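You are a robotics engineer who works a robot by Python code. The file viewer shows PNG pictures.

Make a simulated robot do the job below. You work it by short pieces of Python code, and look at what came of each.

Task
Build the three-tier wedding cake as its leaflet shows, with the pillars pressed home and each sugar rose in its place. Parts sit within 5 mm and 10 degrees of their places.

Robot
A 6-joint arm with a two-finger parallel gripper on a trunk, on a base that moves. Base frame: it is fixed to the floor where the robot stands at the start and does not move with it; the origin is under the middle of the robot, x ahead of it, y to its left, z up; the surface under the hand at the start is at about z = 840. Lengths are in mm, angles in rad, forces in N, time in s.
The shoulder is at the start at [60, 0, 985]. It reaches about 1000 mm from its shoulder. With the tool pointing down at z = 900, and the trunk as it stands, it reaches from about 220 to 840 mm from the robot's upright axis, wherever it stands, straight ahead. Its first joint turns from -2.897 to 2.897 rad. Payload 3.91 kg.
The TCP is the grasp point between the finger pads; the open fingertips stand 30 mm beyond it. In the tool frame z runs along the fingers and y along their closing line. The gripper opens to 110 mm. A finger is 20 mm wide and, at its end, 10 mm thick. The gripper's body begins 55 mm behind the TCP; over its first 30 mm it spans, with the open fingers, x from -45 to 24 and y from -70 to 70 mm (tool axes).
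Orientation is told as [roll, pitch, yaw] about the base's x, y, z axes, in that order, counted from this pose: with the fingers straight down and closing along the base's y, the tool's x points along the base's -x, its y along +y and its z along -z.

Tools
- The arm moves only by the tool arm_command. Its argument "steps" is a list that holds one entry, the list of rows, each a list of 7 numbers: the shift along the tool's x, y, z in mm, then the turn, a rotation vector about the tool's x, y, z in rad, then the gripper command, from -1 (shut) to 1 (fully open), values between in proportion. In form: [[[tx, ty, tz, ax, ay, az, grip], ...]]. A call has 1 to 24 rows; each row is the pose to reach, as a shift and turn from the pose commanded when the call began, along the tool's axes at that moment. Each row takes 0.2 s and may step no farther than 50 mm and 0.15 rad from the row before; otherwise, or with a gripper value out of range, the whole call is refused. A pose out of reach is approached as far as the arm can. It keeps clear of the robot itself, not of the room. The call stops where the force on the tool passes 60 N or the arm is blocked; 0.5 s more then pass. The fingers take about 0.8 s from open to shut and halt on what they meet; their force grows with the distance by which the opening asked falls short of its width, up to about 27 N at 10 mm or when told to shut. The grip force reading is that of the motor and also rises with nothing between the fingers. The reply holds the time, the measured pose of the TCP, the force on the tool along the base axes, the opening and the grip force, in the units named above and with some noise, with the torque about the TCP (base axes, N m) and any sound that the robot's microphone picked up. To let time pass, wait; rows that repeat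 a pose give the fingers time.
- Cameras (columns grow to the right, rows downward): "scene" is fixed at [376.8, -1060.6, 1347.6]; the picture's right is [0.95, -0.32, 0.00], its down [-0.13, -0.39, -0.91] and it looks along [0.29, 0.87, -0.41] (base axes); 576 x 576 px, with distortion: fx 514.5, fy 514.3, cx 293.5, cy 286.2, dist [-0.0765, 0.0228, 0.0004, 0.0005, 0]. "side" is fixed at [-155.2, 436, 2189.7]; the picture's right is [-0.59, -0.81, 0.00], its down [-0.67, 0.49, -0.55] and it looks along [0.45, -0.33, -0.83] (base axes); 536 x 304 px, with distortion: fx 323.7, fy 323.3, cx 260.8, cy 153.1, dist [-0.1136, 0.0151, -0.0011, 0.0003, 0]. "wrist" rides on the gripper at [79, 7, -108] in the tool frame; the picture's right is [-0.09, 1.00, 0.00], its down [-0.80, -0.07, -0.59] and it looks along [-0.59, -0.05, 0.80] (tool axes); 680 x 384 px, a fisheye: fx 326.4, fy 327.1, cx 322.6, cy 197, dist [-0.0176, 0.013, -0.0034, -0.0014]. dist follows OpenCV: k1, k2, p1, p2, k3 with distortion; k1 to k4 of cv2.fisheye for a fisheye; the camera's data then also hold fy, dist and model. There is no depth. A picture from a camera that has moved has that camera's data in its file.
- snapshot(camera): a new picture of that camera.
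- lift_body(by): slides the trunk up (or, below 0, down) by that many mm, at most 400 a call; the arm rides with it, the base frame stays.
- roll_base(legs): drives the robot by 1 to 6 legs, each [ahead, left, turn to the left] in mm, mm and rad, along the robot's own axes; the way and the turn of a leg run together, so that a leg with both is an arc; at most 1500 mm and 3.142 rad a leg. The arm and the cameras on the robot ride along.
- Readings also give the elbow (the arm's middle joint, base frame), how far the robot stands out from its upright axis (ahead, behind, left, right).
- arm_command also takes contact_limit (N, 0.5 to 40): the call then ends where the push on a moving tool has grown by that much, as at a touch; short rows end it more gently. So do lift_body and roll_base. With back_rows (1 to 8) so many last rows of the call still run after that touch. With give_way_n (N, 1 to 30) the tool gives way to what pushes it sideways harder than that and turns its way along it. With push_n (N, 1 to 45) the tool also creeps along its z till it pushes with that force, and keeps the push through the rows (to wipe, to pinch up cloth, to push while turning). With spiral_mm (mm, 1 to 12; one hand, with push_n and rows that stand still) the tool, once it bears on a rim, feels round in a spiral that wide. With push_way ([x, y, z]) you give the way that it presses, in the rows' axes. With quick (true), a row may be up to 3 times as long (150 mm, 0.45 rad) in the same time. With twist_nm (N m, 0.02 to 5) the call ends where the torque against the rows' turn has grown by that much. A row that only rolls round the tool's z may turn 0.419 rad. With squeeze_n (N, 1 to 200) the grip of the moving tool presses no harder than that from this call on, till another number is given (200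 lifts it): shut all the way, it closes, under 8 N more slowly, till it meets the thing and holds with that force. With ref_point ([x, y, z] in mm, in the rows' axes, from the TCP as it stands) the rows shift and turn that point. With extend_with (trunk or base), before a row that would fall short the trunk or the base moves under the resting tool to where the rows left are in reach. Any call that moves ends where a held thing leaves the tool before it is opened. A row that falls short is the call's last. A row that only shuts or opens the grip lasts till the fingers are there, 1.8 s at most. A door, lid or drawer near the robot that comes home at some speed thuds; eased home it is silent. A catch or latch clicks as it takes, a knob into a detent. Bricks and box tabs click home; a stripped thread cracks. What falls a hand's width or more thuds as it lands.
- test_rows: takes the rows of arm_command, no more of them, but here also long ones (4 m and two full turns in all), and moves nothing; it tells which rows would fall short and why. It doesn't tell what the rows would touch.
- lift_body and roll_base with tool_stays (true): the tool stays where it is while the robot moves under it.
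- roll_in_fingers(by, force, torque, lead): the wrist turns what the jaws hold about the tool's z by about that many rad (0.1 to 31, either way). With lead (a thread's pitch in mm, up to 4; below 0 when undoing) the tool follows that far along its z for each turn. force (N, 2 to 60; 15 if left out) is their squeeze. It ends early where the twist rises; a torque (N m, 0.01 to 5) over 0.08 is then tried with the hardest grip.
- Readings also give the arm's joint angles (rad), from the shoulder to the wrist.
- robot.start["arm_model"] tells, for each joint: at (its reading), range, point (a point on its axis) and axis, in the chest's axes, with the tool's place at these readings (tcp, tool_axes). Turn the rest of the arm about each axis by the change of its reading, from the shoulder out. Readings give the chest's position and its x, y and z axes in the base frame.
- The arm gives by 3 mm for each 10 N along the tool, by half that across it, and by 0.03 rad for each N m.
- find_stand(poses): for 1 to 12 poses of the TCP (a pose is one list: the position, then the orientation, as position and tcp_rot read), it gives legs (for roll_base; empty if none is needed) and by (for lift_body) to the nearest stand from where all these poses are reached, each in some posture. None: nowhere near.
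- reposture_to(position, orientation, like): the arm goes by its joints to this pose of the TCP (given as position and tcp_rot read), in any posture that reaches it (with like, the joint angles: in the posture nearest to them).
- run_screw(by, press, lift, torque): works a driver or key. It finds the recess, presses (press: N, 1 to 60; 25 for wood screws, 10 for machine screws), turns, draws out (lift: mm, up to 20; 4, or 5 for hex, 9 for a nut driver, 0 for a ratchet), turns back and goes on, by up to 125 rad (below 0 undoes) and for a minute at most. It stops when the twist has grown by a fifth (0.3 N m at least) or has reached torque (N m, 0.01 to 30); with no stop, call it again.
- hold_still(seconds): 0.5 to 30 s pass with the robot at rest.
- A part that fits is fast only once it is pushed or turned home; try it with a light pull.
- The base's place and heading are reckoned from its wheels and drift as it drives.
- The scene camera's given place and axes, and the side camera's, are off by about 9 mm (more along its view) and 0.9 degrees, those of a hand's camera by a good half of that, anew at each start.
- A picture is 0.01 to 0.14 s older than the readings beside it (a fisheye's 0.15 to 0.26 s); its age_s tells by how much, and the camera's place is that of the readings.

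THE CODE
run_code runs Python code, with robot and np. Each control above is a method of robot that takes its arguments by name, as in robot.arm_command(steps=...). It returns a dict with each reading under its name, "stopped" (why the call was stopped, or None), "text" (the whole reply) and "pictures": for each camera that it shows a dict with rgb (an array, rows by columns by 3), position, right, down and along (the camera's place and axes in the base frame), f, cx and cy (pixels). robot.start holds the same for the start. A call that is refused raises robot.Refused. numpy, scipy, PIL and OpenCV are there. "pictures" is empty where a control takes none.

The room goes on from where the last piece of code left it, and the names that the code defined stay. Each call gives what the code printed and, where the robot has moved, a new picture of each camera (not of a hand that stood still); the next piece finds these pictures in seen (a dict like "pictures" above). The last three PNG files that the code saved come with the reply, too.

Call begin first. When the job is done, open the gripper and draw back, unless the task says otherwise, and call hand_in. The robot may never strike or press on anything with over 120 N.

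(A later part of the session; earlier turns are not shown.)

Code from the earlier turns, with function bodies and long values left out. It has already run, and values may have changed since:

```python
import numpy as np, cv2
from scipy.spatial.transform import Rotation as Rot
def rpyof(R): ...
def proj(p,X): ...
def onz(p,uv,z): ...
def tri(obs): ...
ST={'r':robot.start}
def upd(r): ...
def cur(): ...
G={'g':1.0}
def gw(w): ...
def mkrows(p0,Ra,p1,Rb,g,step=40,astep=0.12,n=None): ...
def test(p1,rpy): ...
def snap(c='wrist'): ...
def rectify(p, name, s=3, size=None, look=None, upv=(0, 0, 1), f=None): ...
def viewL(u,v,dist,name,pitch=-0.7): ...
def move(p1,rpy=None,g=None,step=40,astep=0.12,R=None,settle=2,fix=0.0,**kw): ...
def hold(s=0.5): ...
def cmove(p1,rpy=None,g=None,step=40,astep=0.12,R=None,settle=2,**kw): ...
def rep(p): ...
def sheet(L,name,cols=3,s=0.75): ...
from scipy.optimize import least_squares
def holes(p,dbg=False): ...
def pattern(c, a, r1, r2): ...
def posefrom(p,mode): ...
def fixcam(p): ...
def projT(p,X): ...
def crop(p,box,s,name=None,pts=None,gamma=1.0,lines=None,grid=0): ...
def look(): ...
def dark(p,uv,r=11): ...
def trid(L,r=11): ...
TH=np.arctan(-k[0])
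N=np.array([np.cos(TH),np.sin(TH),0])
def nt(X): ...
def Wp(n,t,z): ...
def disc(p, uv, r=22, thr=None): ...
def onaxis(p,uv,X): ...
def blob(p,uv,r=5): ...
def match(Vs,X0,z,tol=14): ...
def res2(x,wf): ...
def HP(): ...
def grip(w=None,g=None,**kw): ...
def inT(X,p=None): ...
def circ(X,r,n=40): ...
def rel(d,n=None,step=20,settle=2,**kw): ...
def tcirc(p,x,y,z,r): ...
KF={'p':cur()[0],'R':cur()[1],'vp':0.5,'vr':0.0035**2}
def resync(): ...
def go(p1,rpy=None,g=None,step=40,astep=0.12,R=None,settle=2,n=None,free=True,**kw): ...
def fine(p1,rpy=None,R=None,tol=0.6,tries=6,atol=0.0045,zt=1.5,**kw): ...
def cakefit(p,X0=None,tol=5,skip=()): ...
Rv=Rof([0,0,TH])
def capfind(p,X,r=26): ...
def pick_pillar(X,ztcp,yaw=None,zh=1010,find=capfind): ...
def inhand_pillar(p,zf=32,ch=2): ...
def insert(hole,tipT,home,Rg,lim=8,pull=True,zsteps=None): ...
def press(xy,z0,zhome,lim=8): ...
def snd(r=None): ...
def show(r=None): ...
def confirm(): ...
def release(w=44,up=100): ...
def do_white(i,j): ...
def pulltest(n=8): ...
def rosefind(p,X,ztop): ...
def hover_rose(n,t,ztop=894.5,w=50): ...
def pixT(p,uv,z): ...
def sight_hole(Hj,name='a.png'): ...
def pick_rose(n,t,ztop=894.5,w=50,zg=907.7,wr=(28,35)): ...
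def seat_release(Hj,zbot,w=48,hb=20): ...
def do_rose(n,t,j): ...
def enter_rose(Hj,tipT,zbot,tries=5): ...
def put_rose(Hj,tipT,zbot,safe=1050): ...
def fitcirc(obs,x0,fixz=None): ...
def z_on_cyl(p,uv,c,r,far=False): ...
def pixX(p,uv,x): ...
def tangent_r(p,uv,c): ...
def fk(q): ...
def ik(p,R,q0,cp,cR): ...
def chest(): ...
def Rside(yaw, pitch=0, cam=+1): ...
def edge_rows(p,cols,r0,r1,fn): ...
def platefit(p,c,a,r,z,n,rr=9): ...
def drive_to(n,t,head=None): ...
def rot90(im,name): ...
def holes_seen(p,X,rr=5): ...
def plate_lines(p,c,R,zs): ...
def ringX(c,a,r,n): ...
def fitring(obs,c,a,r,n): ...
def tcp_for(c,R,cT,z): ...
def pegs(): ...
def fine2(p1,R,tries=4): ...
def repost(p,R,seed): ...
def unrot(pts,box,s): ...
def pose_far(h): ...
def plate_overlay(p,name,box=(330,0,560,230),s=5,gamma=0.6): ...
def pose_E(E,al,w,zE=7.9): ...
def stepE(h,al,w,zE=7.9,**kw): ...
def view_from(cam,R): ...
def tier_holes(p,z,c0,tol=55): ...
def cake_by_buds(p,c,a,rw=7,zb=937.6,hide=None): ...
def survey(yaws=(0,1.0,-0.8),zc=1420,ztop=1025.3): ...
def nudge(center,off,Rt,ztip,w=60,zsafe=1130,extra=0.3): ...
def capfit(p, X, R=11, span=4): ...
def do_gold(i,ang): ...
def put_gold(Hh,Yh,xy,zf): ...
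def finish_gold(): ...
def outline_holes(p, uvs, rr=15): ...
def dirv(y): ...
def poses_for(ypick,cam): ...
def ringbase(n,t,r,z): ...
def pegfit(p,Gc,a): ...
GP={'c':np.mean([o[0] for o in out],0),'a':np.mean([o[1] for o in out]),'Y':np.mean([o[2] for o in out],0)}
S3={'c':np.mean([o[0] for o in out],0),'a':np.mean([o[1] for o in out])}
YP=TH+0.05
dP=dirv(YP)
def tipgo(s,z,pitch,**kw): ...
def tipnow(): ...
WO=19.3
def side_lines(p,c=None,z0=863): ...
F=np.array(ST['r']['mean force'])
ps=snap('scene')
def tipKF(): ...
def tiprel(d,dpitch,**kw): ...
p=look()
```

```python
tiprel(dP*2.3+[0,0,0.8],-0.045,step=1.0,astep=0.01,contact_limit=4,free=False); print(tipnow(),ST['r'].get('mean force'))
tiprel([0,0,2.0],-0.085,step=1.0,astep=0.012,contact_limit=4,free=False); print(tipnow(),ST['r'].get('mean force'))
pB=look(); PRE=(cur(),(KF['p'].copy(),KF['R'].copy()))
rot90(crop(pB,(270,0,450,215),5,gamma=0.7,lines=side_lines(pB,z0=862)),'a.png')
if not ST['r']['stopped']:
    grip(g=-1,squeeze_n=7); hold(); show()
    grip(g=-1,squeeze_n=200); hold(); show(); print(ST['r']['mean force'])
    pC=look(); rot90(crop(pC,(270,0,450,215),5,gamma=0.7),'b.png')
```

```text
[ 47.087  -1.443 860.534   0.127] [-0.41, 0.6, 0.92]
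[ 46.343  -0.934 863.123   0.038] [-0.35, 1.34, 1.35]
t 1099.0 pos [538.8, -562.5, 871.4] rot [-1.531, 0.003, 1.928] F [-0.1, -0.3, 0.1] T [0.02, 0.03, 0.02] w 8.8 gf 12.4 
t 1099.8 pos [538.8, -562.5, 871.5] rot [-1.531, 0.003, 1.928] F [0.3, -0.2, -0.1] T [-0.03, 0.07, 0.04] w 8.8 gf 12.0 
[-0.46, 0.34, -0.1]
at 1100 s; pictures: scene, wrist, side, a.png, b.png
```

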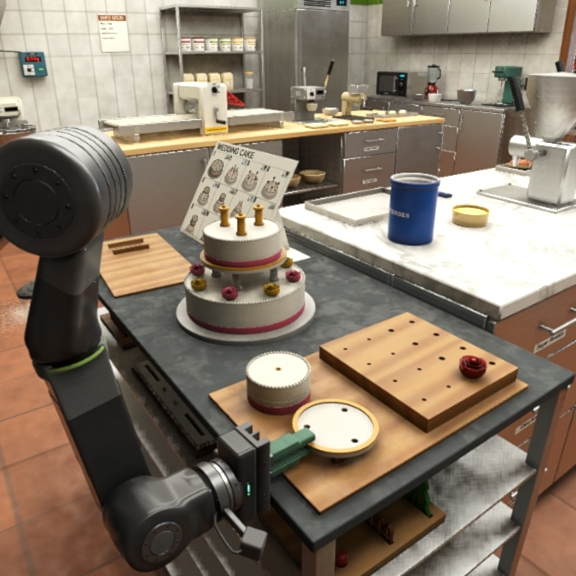

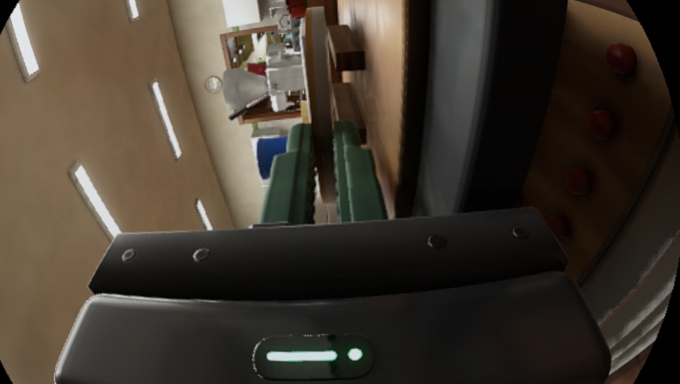

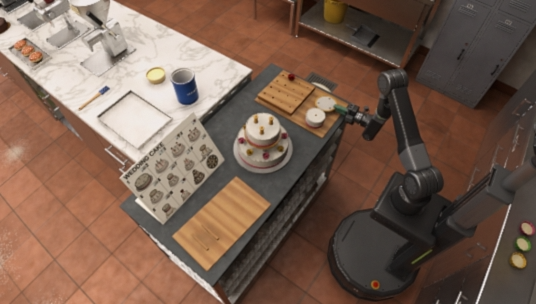

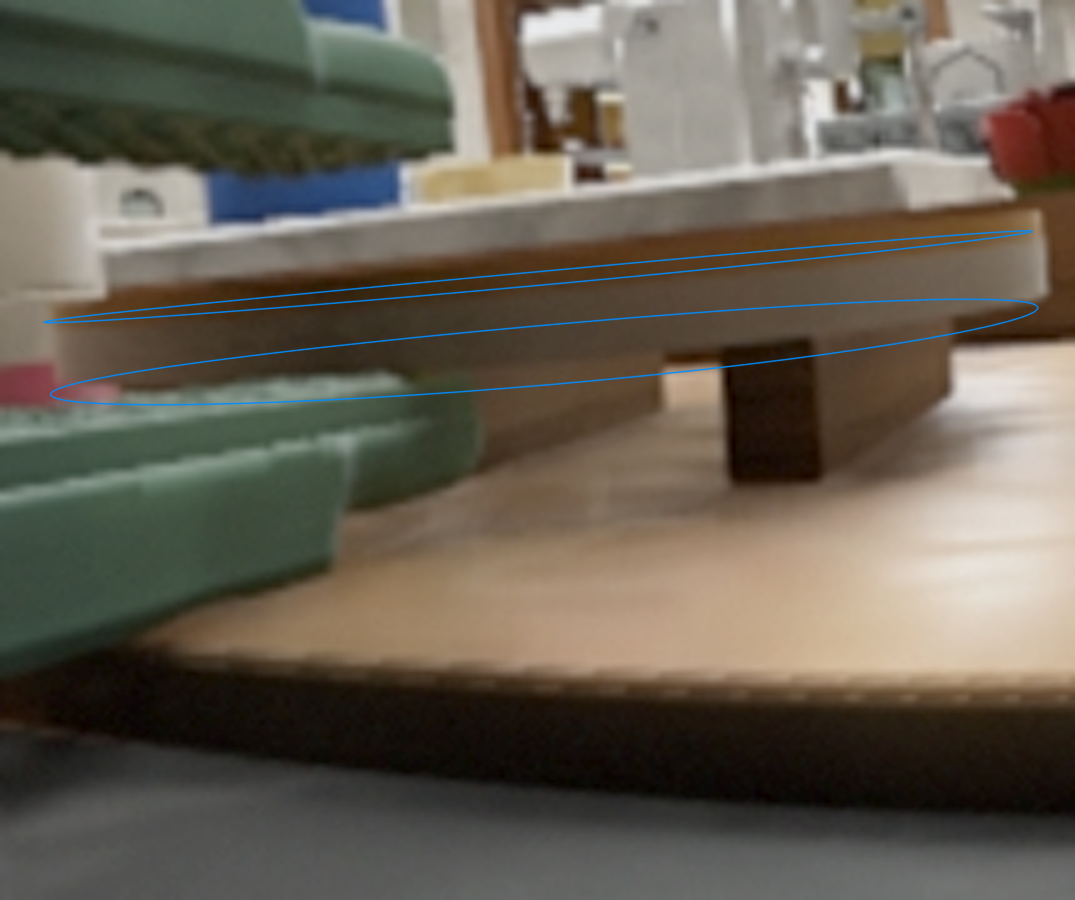

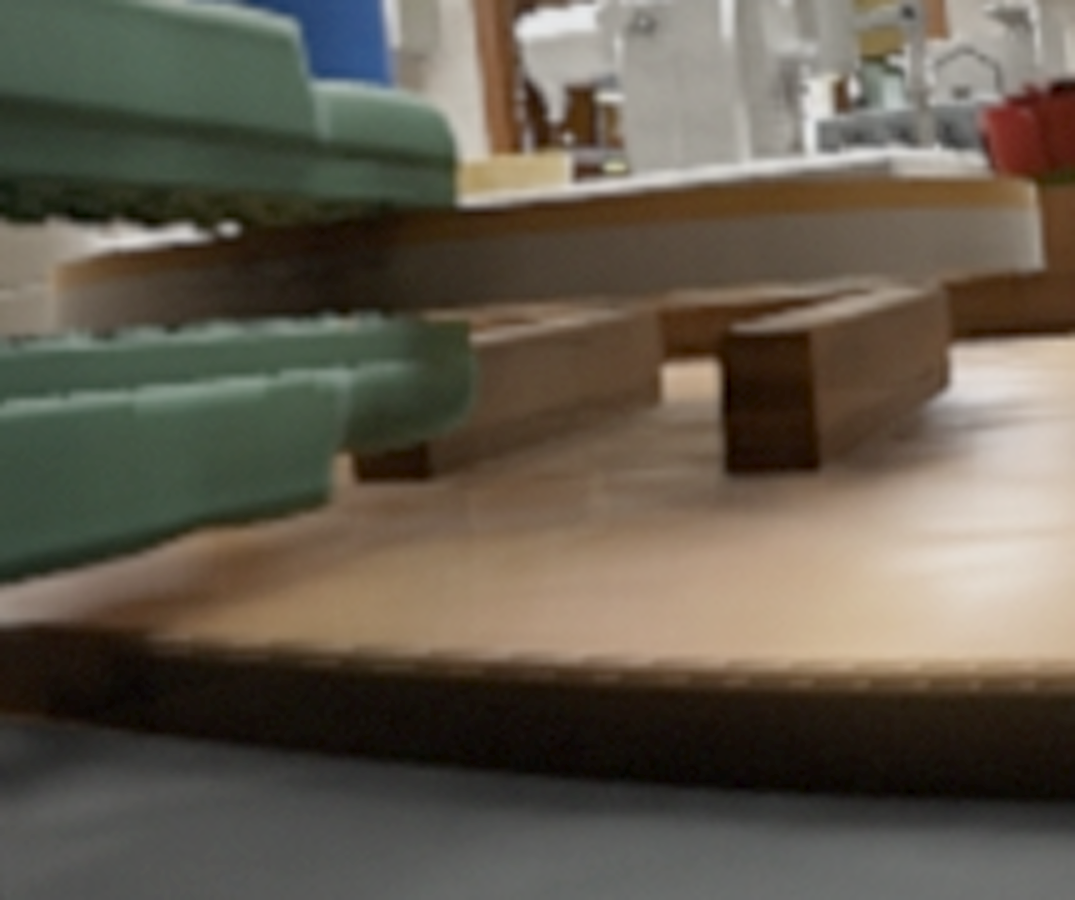

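```python
GRIPPOSE=(cur(),(KF['p'].copy(),KF['R'].copy()))
go(KF['p']+[0,0,10]-dP*2,step=3,free=False,squeeze_n=200); show()
go(KF['p']+[0,0,40]-dP*3,step=8); show(); hold(1); print(ST['r']['mean force'])
pD=look()
def plateT_lines(p,cT,tilt=(0,0),h=8.6):
    a=np.linspace(0,2*np.pi,120); L=[]
    for y in (-h/2,h/2):
        X=np.c_[cT[0]+60*np.cos(a),np.full(120,y)+cT[1],cT[2]+60*np.sin(a)]
        X[:,1]+=tilt[0]*X[:,0]+tilt[1]*(X[:,2]-24)
        L.append(projT(p,X))
    return L
(p0,R0),(pk,Rk)=PRE
for pp,RR in PRE+GRIPPOSE: print(RR.T@(S3['c']-pp))
cT=np.array([0.9,0,77.0])
rot90(crop(pD,(290,0,370,215),6,gamma=0.7,lines=plateT_lines(pD,cT)),'a.png'); rot90(crop(pD,(290,0,370,215),6,gamma=0.7),'b.png')
```

```text
t 1101.6 pos [537.7, -563.0, 883.0] rot [-1.531, 0.003, 1.928] F [0.7, -0.7, -1.6] T [-0.05, 0.04, 0.02] w 8.8 gf 12.7 
t 1103.3 pos [536.2, -562.0, 923.0] rot [-1.531, 0.003, 1.928] F [1.1, 0.2, -0.8] T [-0.04, 0.07, 0.01] w 8.8 gf 11.9 
[-0.19, -0.04, -0.66]
[-0.738  4.422 76.218]
[ 1.32   3.775 75.333]
[-0.149  1.849 76.704]
[ 1.32   3.775 75.333]
at 1105 s; pictures: scene, wrist, side, a.png, b.png
```

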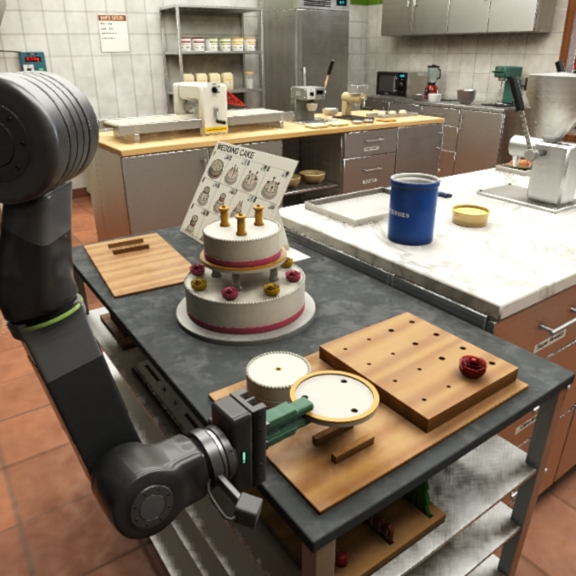

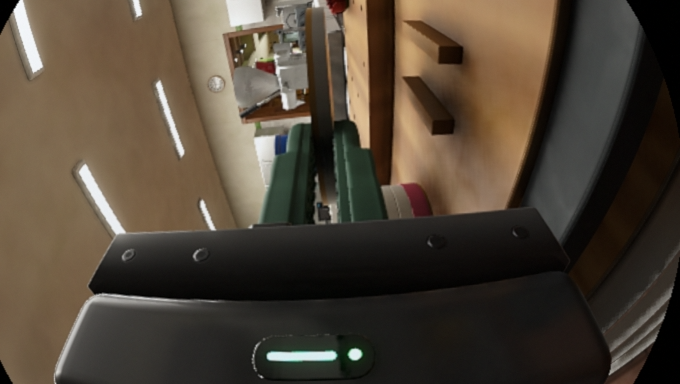

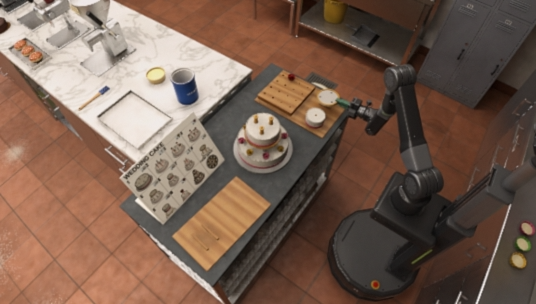

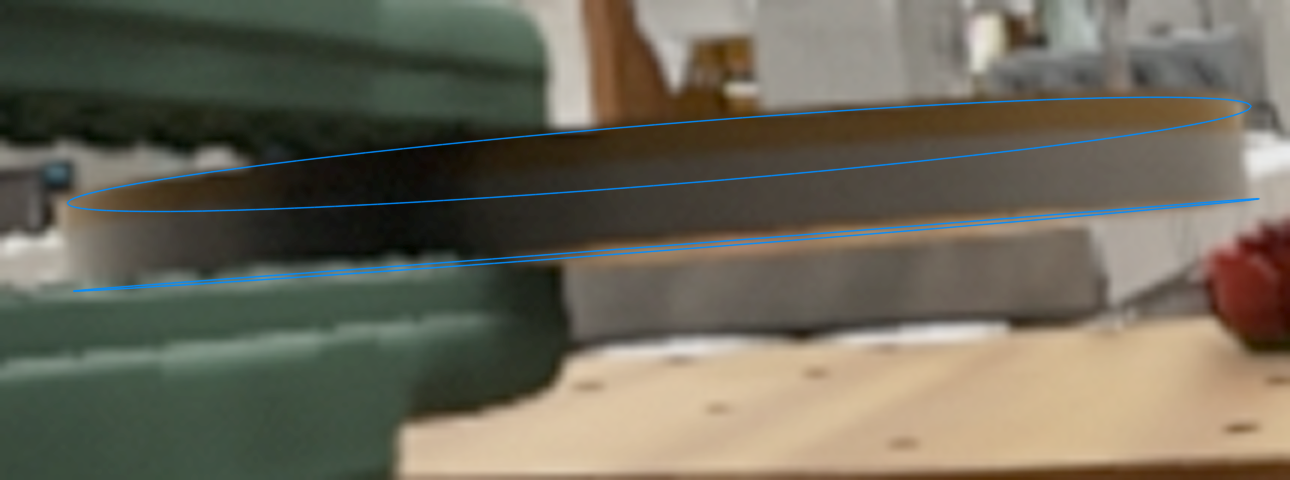

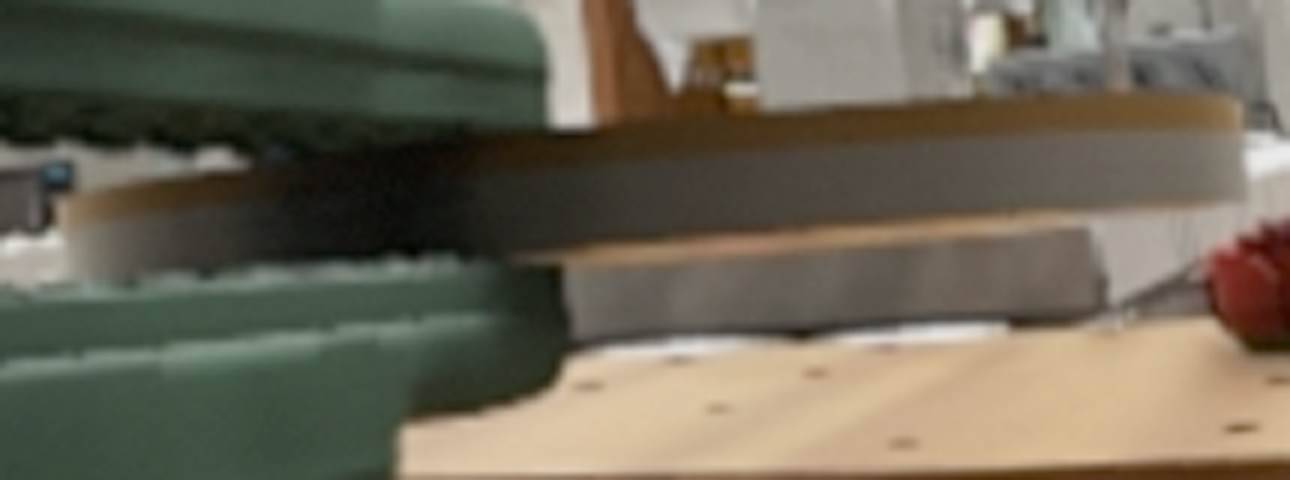

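```python
cT=np.array([0.2,1.0,76.8]); ypick=1.928-np.pi/2
YL=ypick+GP['a']-S3['a']; print(YL); dL=dirv(YL)
RL=Rside(YL,-0.015,-1)
def place_tcp(z,d=(0,0),R=None):
    R=RL if R is None else R
    return np.array([GP['c'][0]+d[0],GP['c'][1]+d[1],z])-R@cT
go(KF['p']+[0,0,60]-dP*10,step=20)
go([KF['p'][0],KF['p'][1],1160],R=Rside(YP,-0.015,-1),step=25)
mid=0.5*(KF['p']+place_tcp(1160))-N*20
print(test(place_tcp(1160),rpyof(RL)))
go(mid,R=Rside(0.5*(YP+YL),-0.015,-1),step=25,astep=0.05); show()
go(place_tcp(1160),R=RL,step=25,astep=0.05); show(); print(ST['r']['joint angles'])
go(place_tcp(1108),R=RL,step=12); print(fine2(place_tcp(1105),RL,2))
pE=look()
def peg_lines(p,Y,zc):
    a=np.linspace(0,2*np.pi,40); L=[]
    for y in Y:
        for r,z in ((11,zc),(3.5,zc)): L.append(proj(p,np.c_[y[0]+r*np.cos(a),y[1]+r*np.sin(a),np.full(40,z)]))
    return L
rot90(crop(pE,(290,0,470,215),5,gamma=0.7,lines=peg_lines(pE,ringX(GP['c'],GP['a'],40,3),1064)),'a.png'); rot90(crop(pE,(290,0,470,215),5,gamma=0.7),'b.png')
```

```text
-0.19450924944751768
would fall short: row 3, 4, 5, 6, 7, 8, 9 (row 3: the arm can't take that pose from this posture; short by 26.0 mm and 0.14 rad; no clear posture reaches the last pose from here; it does with the base 600.0 mm ahead and 0.0 to the left; with extend_with the robot looks for a place from which the rows are in reach)
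t 1115.4 pos [612.3, -512.0, 1180.7] rot [-1.201, -0.282, 1.427] F [-1.3, -1.0, -1.3] T [-0.02, 0.01, 0.04] w 8.8 gf 12.0 
t 1120.3 pos [623.4, -504.3, 1183.4] rot [-1.17, -0.315, 1.434] F [-0.3, -0.8, -1.0] T [0.0, 0.07, 0.01] w 8.8 gf 12.3 
[0.318, 0.504, 0.0, 1.421, 0.307, 0.026, -1.541]
(array([ 283.655, -380.897,   69.152]), array([-0.635, -0.214,  1.176]))
at 1133 s; pictures: scene, wrist, side, a.png, b.png
```

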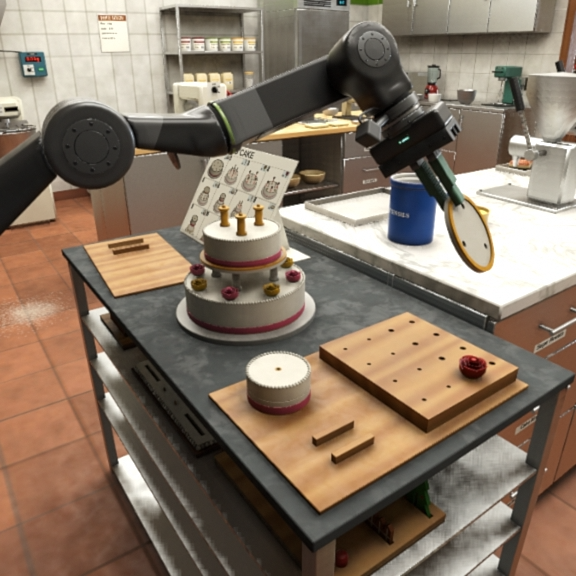

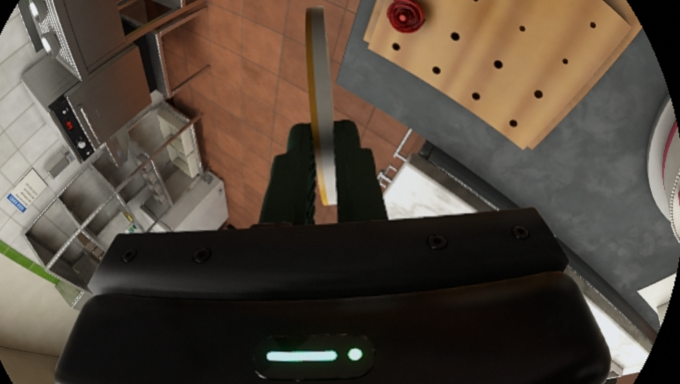

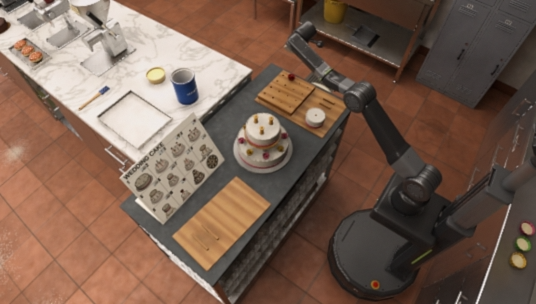

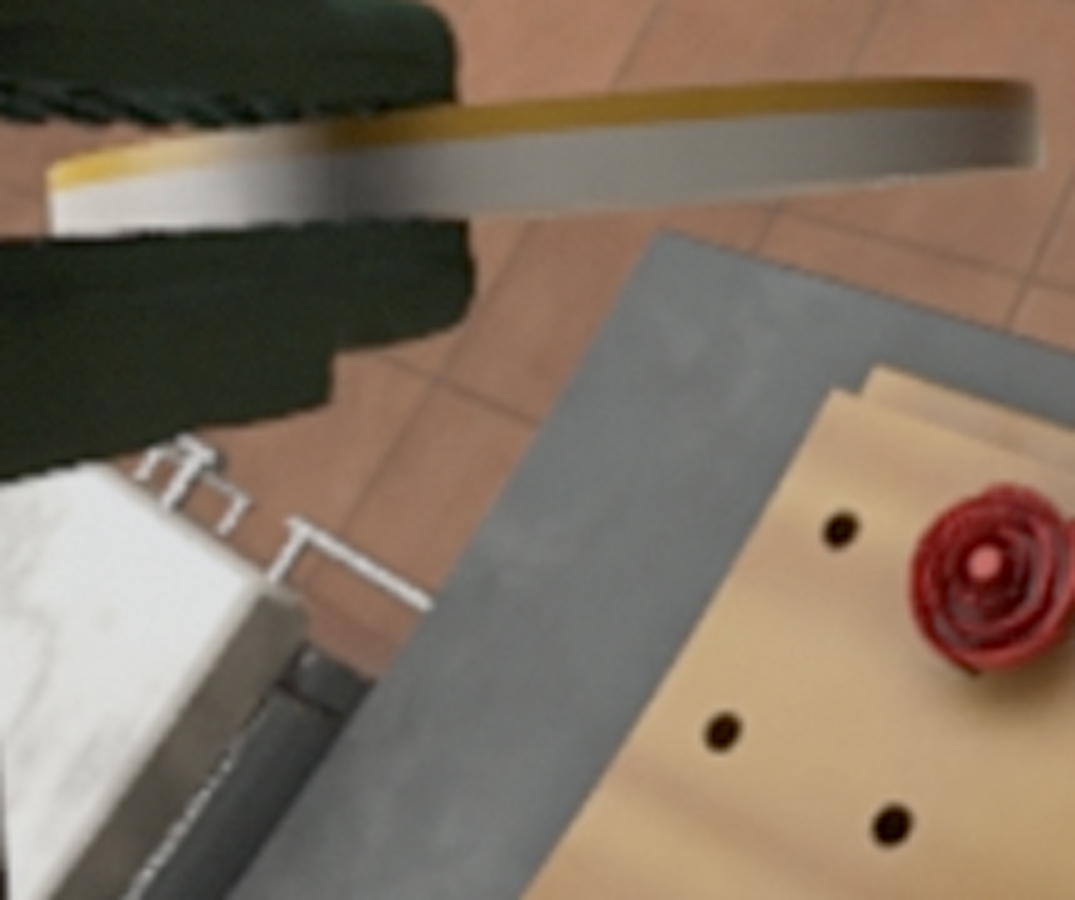

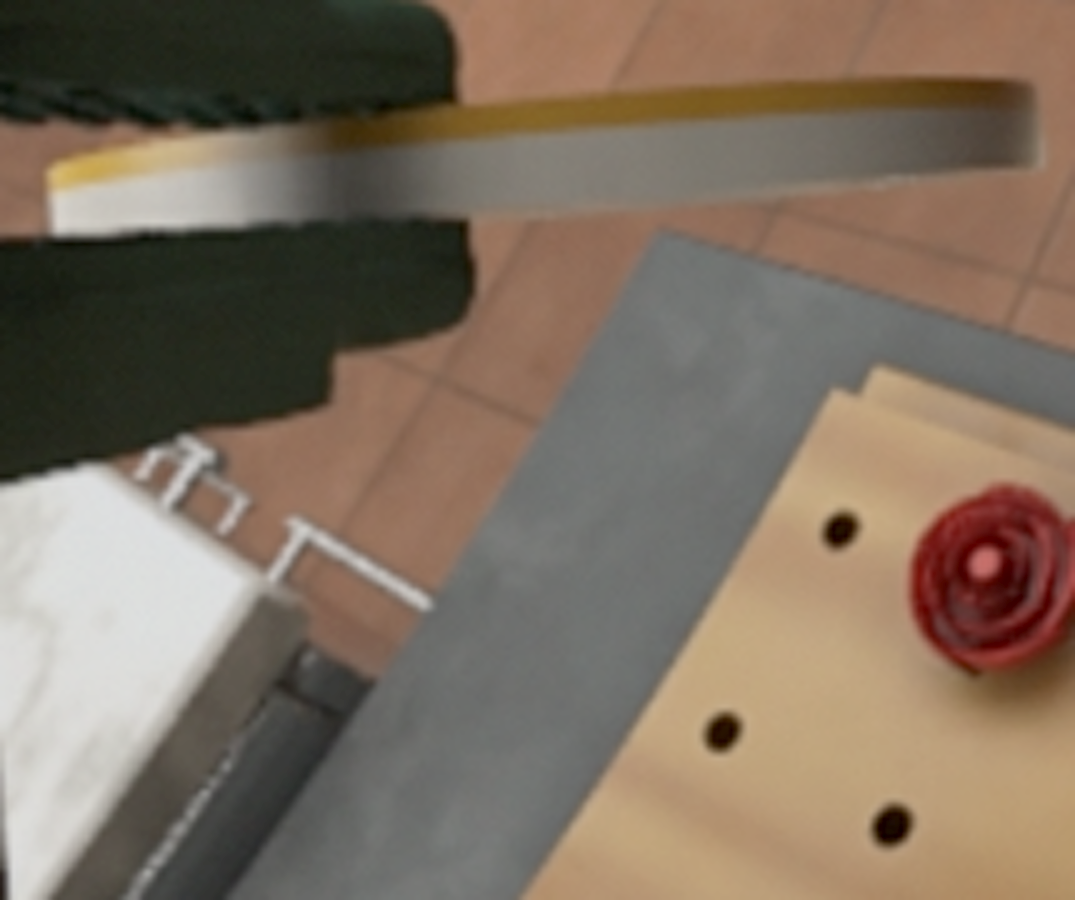

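```python
print(R0)
import types
used={}
for k,v in list(globals().items()):
    if isinstance(v,types.FunctionType) and v.__globals__ is globals():
        def names(c):
            s=set(i.argval for i in __import__('dis').get_instructions(c) if i.opname=='LOAD_GLOBAL')
            for x in c.co_consts:
                if isinstance(x,types.CodeType): s|=names(x)
            return s
        for nme in names(v.__code__):
            if nme in globals() and not isinstance(globals()[nme],(types.FunctionType,types.ModuleType,type)): used.setdefault(nme,[]).append(k)
for k,v in used.items(): print(k,v[:6])
show(); print(ST['r']['joint angles'])
```

```text
[[ 0.352 -0.035  0.936]
 [-0.936 -0.014  0.351]
 [ 0.001 -0.999 -0.038]]
R0 ['Rof', 'rpyof']
ST ['upd', 'cur', 'show', 'rep', 'snd', 'fine']
robot ['move', 'test', 'snap', 'hold', 'cmove', 'grip']
G ['move', 'test', 'cmove', 'grip', 'rel', 'go']
CAMT ['viewL', 'posefrom']
uL ['viewL']
vL ['viewL']
cL ['viewL']
nL ['viewL']
C ['cmove', 'rep']
Rc0 ['posefrom', 'res2']
CAL ['fixcam', 'projT', 'inhand_pillar', 'pixT', 'pixX', 'view_from']
T ['nt', 'Wp', 'nudge']
N ['nt', 'Wp', 'nudge']
V2 ['res2']
OB2 ['res2']
V ['res2']
FT ['res2']
OB ['res2']
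CK ['HP', 'plate_overlay', 'survey']
KF ['resync', 'go', 'fine', 'pick_pillar', 'confirm', 'sight_hole']
TH ['pick_pillar', 'drive_to', 'survey']
Rv ['do_white', 'hover_rose', 'put_rose', 'do_gold']
WPIL ['do_white']
JP ['fk']
Q0 ['fk']
AM ['fk']
JA ['fk']
JR ['ik']
PC ['pose_far', 'plate_overlay', 'stepE']
FTl ['pose_far']
R9 ['pose_far']
dv ['pose_far']
yp2 ['pose_E']
E0 ['stepE']
ZM ['do_gold', 'put_gold']
GX ['do_gold']
YP ['tipgo']
WO ['tipgo', 'tipnow', 'tipKF', 'tiprel']
S3 ['tipgo', 'tipnow', 'side_lines']
dP ['tipgo', 'tipnow', 'tiprel']
GP ['place_tcp']
cT ['place_tcp']
RL ['place_tcp']
t 1133.0 pos [796.8, -459.7, 1174.3] rot [-0.602, -0.198, 0.745] F [-0.3, -0.6, -0.2] T [0.03, 0.05, 0.01] w 8.8 gf 12.0 
[0.173, 1.201, 0.0, 0.047, -0.382, 1.388, -0.581]
at 1133 s; pictures: none, as the robot has not moved
```

```python
def Rof(rpy): return Rot.from_euler('xyz',rpy).as_matrix()@np.diag([-1.,1,-1])
def rpyof(R): return Rot.from_matrix(R@np.diag([-1.,1,-1])).as_euler('xyz')
R0=np.diag([-1.,1,-1])
print(rpyof(Rv), rpyof(RL))
def go(p1,rpy=None,g=None,step=40,astep=0.12,R=None,settle=2,n=None,free=True,check=True,**kw):
    if g is not None: G['g']=g
    p1=np.asarray(p1,float)
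    keep=(R is None and rpy is None)
    Rb=R if R is not None else (KF['R'] if rpy is None else Rof(rpy))
    pm,Rm=cur()
    assert np.linalg.norm(pm-KF['p'])<9 and np.linalg.norm(Rot.from_matrix(Rm@KF['R'].T).as_rotvec())<0.05,'KF out of sync'
    if check and np.linalg.norm(p1-pm)>60:
        txt=robot.test_rows(steps=[mkrows(pm,Rm,p1,Rb,G['g'],60,0.2)])['text']
        assert 'every row is in reach' in txt,txt
    for it in range(8):
        p0,Ra=KF['p'],KF['R']
        rows=mkrows(p0,Ra,p1,Ra if keep else Rb,G['g'],step,astep,n)
        if keep:
            for w in rows: w[3:6]=[0.,0.,0.]
        more=len(rows)>24-settle
        rows=rows[:24-settle]; rows+= [rows[-1]]*settle
        r=upd(robot.arm_command(steps=[rows],**kw))
        if r['stopped']:
            print('STOPPED',r['stopped']); resync(); break
        d=np.array(rows[-1][:3]); a=np.linalg.norm(rows[-1][3:6])
        KF['p']=p0+Ra@d; KF['R']=Ra@Rot.from_rotvec(rows[-1][3:6]).as_matrix()
        KF['vp']+=(0.012*np.linalg.norm(d))**2+(3*a)**2+0.01; KF['vr']+=(0.01*a)**2+(1e-5*np.linalg.norm(d))**2
        pm,Rm=cur()
        if np.linalg.norm(pm-KF['p'])>9 or np.linalg.norm(Rot.from_matrix(Rm@KF['R'].T).as_rotvec())>0.05:
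            resync(); raise RuntimeError('pose not reached')
        if free:
            k=KF['vp']/(KF['vp']+0.5); KF['p']=KF['p']+k*(pm-KF['p']); KF['vp']*=1-k
            if not keep:
                k=KF['vr']/(KF['vr']+0.0035**2); KF['R']=Rot.from_rotvec(k*Rot.from_matrix(Rm@KF['R'].T).as_rotvec()).as_matrix()@KF['R']; KF['vr']*=1-k
        if not more: break
    return r
hold(); resync(); print(nt(KF['p']),KF['R'])
print(test(Wp(330,-620,1230),rpyof(KF['R'])))
go(KF['p']-N*40+[0,0,10],step=10); show(); print(ST['r']['joint angles'])
go(Wp(330,-620,1230),step=25); show(); print(ST['r']['joint angles'])
```

```text
[0.    0.    0.303] [-1.586  0.     1.376]
[ 623.012 -676.809 1174.2  ] [[-0.721 -0.477  0.503]
 [-0.665  0.681 -0.306]
 [-0.197 -0.555 -0.808]]
every row is in reach
t 1135.7 pos [760.9, -470.9, 1184.4] rot [-0.602, -0.2, 0.745] F [-0.3, -0.2, -0.8] T [0.04, 0.02, 0.04] w 8.8 gf 12.3 
[0.182, 1.007, 0.0, 0.412, -0.394, 1.227, -0.525]
t 1138.4 pos [500.0, -492.2, 1230.6] rot [-0.602, -0.2, 0.745] F [-0.6, 0.6, -0.2] T [0.02, 0.05, -0.01] w 8.8 gf 12.2 
[0.166, 0.311, 0.0, 1.421, -0.471, 0.949, -0.36]
at 1138 s; pictures: scene, wrist, side
```

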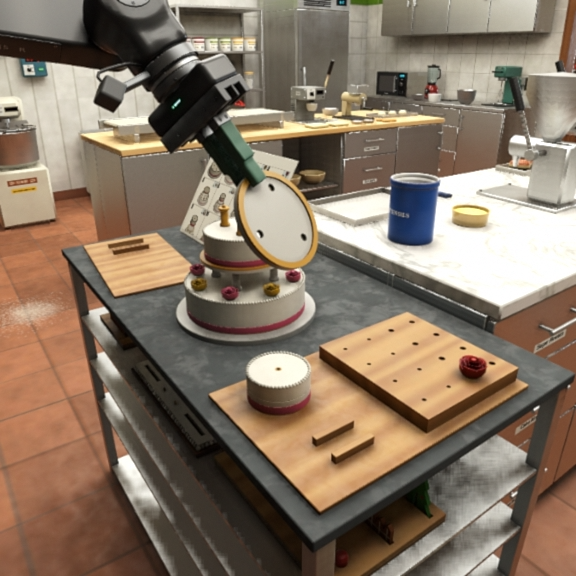

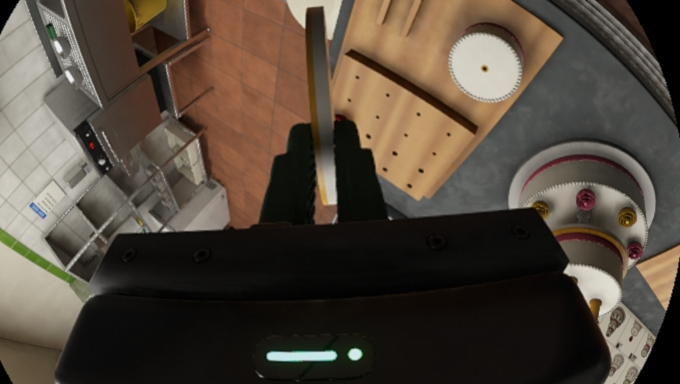

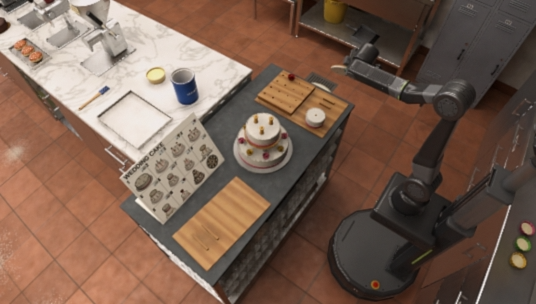

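```python
ps=snap('scene'); pm,Rm=cur()
def holesT(cT,arel):
    # hole angle arel is counted from tool z toward the left (-x)
    A=arel+np.arange(3)*2*np.pi/3
    return np.c_[cT[0]-40*np.sin(A),np.full(3,-2.0),cT[2]+40*np.cos(A)]
AREL=S3['a']-ypick
Hw=pm+holesT(cT,AREL)@Rm.T; uv0=proj(ps,Hw)
uv=np.array([dark(ps,dark(ps,q,7),4) for q in uv0]); print(uv0,uv)
def ff(x):
    return (proj(ps,pm+holesT(cT+[x[0],0,x[1]],AREL+x[2])@Rm.T+ps['along']*x[3])-uv).ravel()
s_=least_squares(ff,[0,0,0,0]); print(s_.x,np.degrees(s_.x[2]),s_.fun.round(2))
crop(ps,(220,160,330,280),7,'a.png',pts=np.r_[uv0,uv])
pF=look(); rot90(crop(pF,(290,0,370,215),6,gamma=0.7,lines=plateT_lines(pF,np.array([0.1,0,77.2]))),'b.png')
cp,cR=chest(); print(ik(Wp(300,-520,1200),Rside(TH-0.1,0,-1),[0.2,0.4,0,1.9,-0.3,-0.7,-1.4],cp,cR))
print(ik(place_tcp(1140),RL,[-0.47,0.73,0,1.45,1.13,-1.02,-2.41],cp,cR))
```

```text
[[303.055 243.023]
 [270.667 193.668]
 [258.842 240.19 ]] [[303.638 237.748]
 [271.01  186.903]
 [253.94  241.746]]
[  2.006   2.193   0.038 -53.357] 2.169742245985447 [ 0.83  2.54 -3.37  0.06  2.39 -2.37]
(array([ 0.125,  0.219,  0.   ,  2.095, -0.04 , -0.744, -1.542]), np.float64(1.6662043284384274e-13))
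(array([-0.565,  0.751,  0.   ,  1.275,  1.315, -1.125, -2.624]), np.float64(1.3797000364127348e-13))
at 1139 s; pictures: scene, wrist, side, a.png, b.png
```

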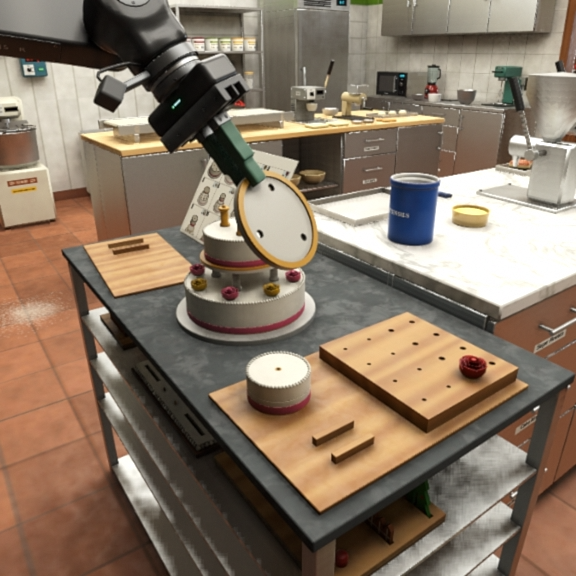

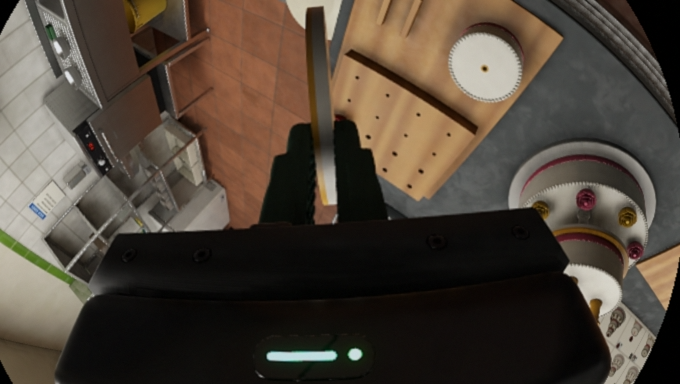

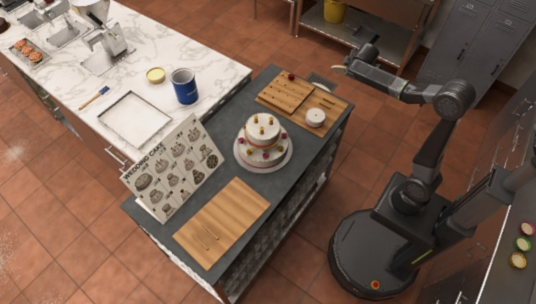

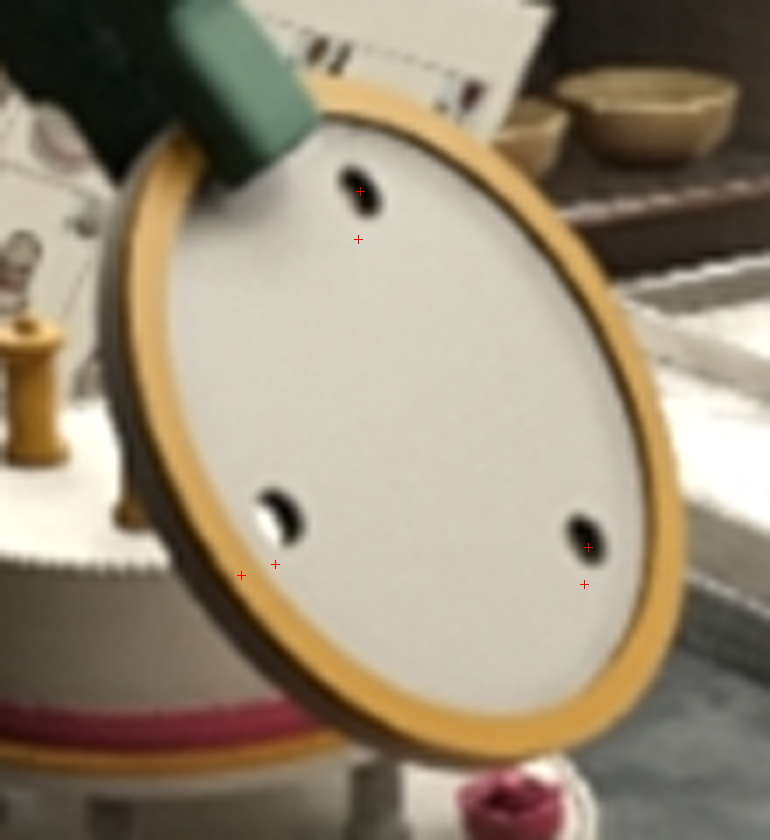

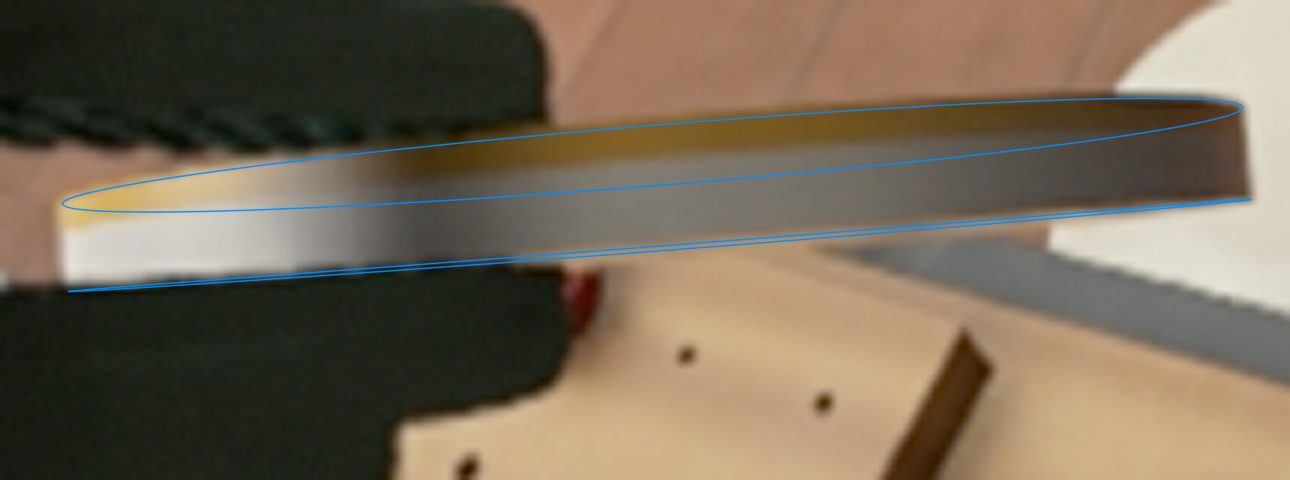

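```python
cT=np.array([0.0,1.0,76.8])
repost(Wp(300,-520,1200),Rside(TH-0.1,-0.015,-1),[0.125,0.219,0,2.095,-0.04,-0.744,-1.542])
pF=look(); rot90(crop(pF,(290,0,370,215),6,gamma=0.7,lines=plateT_lines(pF,np.array([0.1,0,77.2]))),'b.png')
print(test(place_tcp(1140),rpyof(RL)))
```

```text
ik [ 0.125  0.227  0.     2.099 -0.039 -0.771 -1.543] 0.0
Traceback (most recent call last):
  File "code108", line 3, in <module>
    repost(Wp(300,-520,1200),Rside(TH-0.1,-0.015,-1),[0.125,0.219,0,2.095,-0.04,-0.744,-1.542])
    ~~~~~~^^^^^^^^^^^^^^^^^^^^^^^^^^^^^^^^^^^^^^^^^^^^^^^^^^^^^^^^^^^^^^^^^^^^^^^^^^^^^^^^^^^^^
  File "code59", line 4, in repost
    r=upd(robot.reposture_to(position=[float(v) for v in p],orientation=rpyof(R).tolist(),like=qq.tolist())); show(); print(r['joint angles']); resync()
          ~~~~~~~~~~~~~~~~~~^^^^^^^^^^^^^^^^^^^^^^^^^^^^^^^^^^^^^^^^^^^^^^^^^^^^^^^^^^^^^^^^^^^^^^^^^^^^^^^
Refused: it found no way there; nothing moved
at 1139 s; pictures: scene, wrist, side
```

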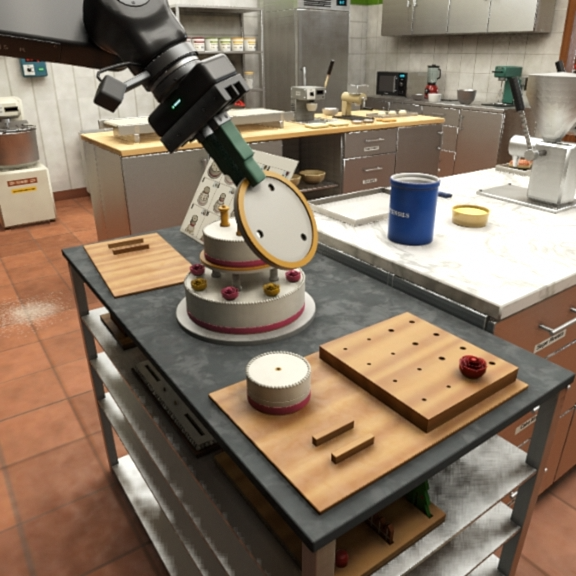

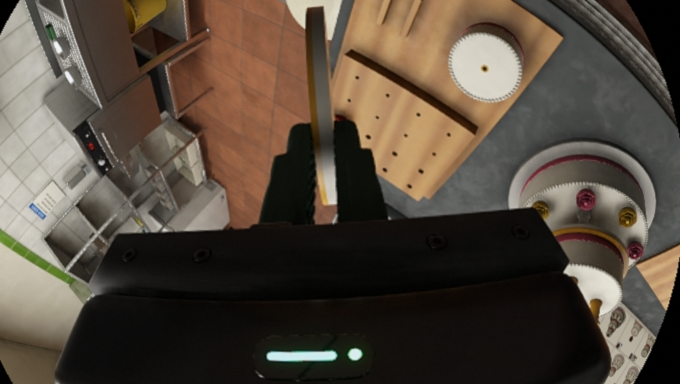

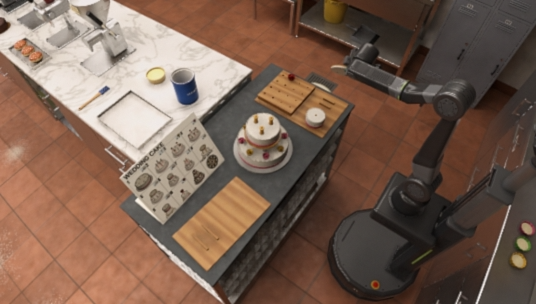

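```python
cp,cR=chest(); qn=np.array(ST['r']['joint angles'])
qT,e=ik(place_tcp(1190)-dL*120,RL,[-0.565,0.751,0,1.275,-1.83,1.125,0.52],cp,cR); print(qT,e)
for z in (1140,1069): print(ik(place_tcp(z),RL,qT,cp,cR))
WAY=[]
for f_ in np.linspace(0,1,9)[1:]:
    pl,Rl,_=fk(qn+(qT-qn)*f_); pw=cp+cR@pl; Rw=cR@Rl; WAY.append((pw,Rw)); print(nt(pw).round(),nt(pw+Rw@cT).round(),Rw[:,2].round(2),Rw[:,1].round(2))
pm,Rm=cur(); rows=[]
for pw,Rw in WAY: rows.append([*map(float,Rm.T@(pw-pm)),*map(float,Rot.from_matrix(Rm.T@Rw).as_rotvec()),-1.])
print(robot.test_rows(steps=[rows])['text'])
```

```text
[-0.714  0.624  0.     1.71  -1.837  1.324  0.799] 3.8526322384444056e-13
(array([-0.479,  0.79 ,  0.   ,  1.57 , -2.03 ,  1.176,  0.887]), np.float64(2.3079330861794396e-13))
(array([-0.473,  0.912,  0.   ,  1.59 , -2.083,  1.24 ,  1.024]), np.float64(1.782625335139202e-13))
[ 343. -585. 1214.] [ 369. -624. 1154.] [ 0.48 -0.4  -0.78] [-0.5   0.61 -0.62]
[ 357. -546. 1205.] [ 382. -592. 1149.] [ 0.5  -0.48 -0.72] [-0.5   0.52 -0.69]
[ 370. -501. 1199.] [ 397. -553. 1150.] [ 0.55 -0.55 -0.63] [-0.48  0.41 -0.78]
[ 382. -449. 1197.] [ 414. -506. 1156.] [ 0.63 -0.58 -0.52] [-0.43  0.29 -0.85]
[ 389. -390. 1196.] [ 430. -448. 1166.] [ 0.73 -0.56 -0.39] [-0.35  0.17 -0.92]
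[ 390. -323. 1196.] [ 440. -378. 1175.] [ 0.83 -0.49 -0.25] [-0.25  0.08 -0.97]
[ 382. -249. 1194.] [ 441. -297. 1184.] [ 0.92 -0.37 -0.11] [-0.12  0.01 -0.99]
[ 361. -171. 1190.] [ 428. -208. 1190.] [ 0.98 -0.19  0.01] [ 0.01 -0.   -1.  ]
every row is in reach
at 1139 s; pictures: scene, wrist, side
```

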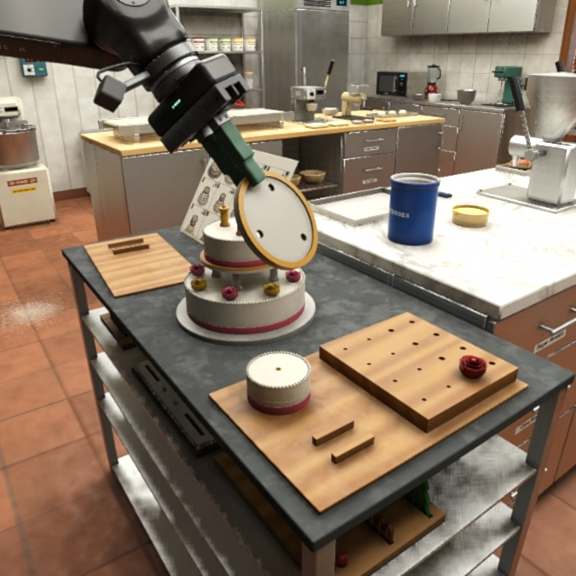

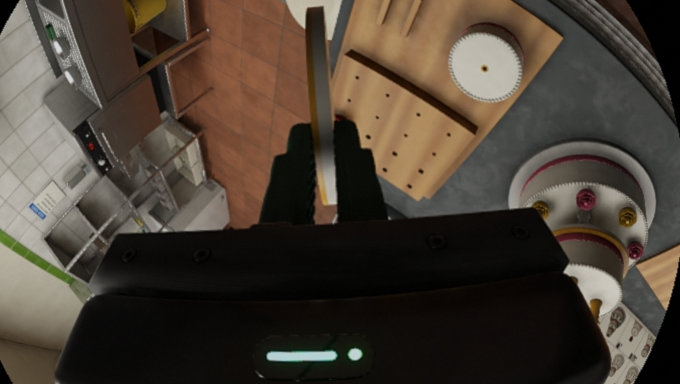

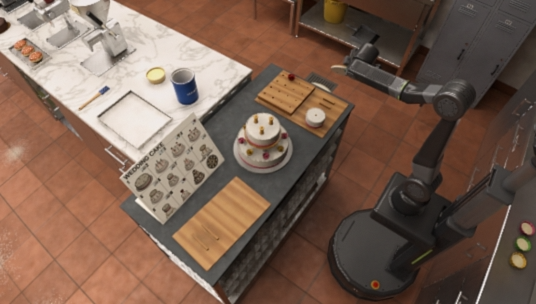

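```python
for pw,Rw in WAY: go(pw,R=Rw,step=25,astep=0.06,settle=1)
show(); print(ST['r']['joint angles'])
go(place_tcp(1160),R=RL,step=25); show(); print(ST['r']['joint angles'])
go(place_tcp(1112),R=RL,step=12); print(fine2(place_tcp(1108),RL,2))
pE=look()
rot90(crop(pE,(290,0,470,215),5,gamma=0.7,lines=peg_lines(pE,ringX(GP['c'],GP['a'],40,3),1064)+plateT_lines(pE,np.array([0.1,0,77.2]))),'a.png'); rot90(crop(pE,(290,0,470,215),5,gamma=0.7),'b.png')
```

```text
t 1149.6 pos [394.5, -57.2, 1190.3] rot [-1.591, 0.003, 1.379] F [0.1, 0.2, -1.5] T [-0.02, 0.06, 0.0] w 8.8 gf 11.8 
[-0.71, 0.62, 0.0, 1.723, -1.847, 1.325, 0.806]
t 1151.2 pos [513.2, -78.9, 1160.0] rot [-1.589, 0.003, 1.38] F [0.1, 0.8, -0.4] T [0.0, 0.04, -0.01] w 8.8 gf 12.4 
[-0.475, 0.756, 0.0, 1.571, -2.025, 1.161, 0.855]
(array([-0.107, -1.201, -0.448]), array([ 0.   ,  0.001, -0.003]))
at 1155 s; pictures: scene, wrist, side, a.png, b.png
```

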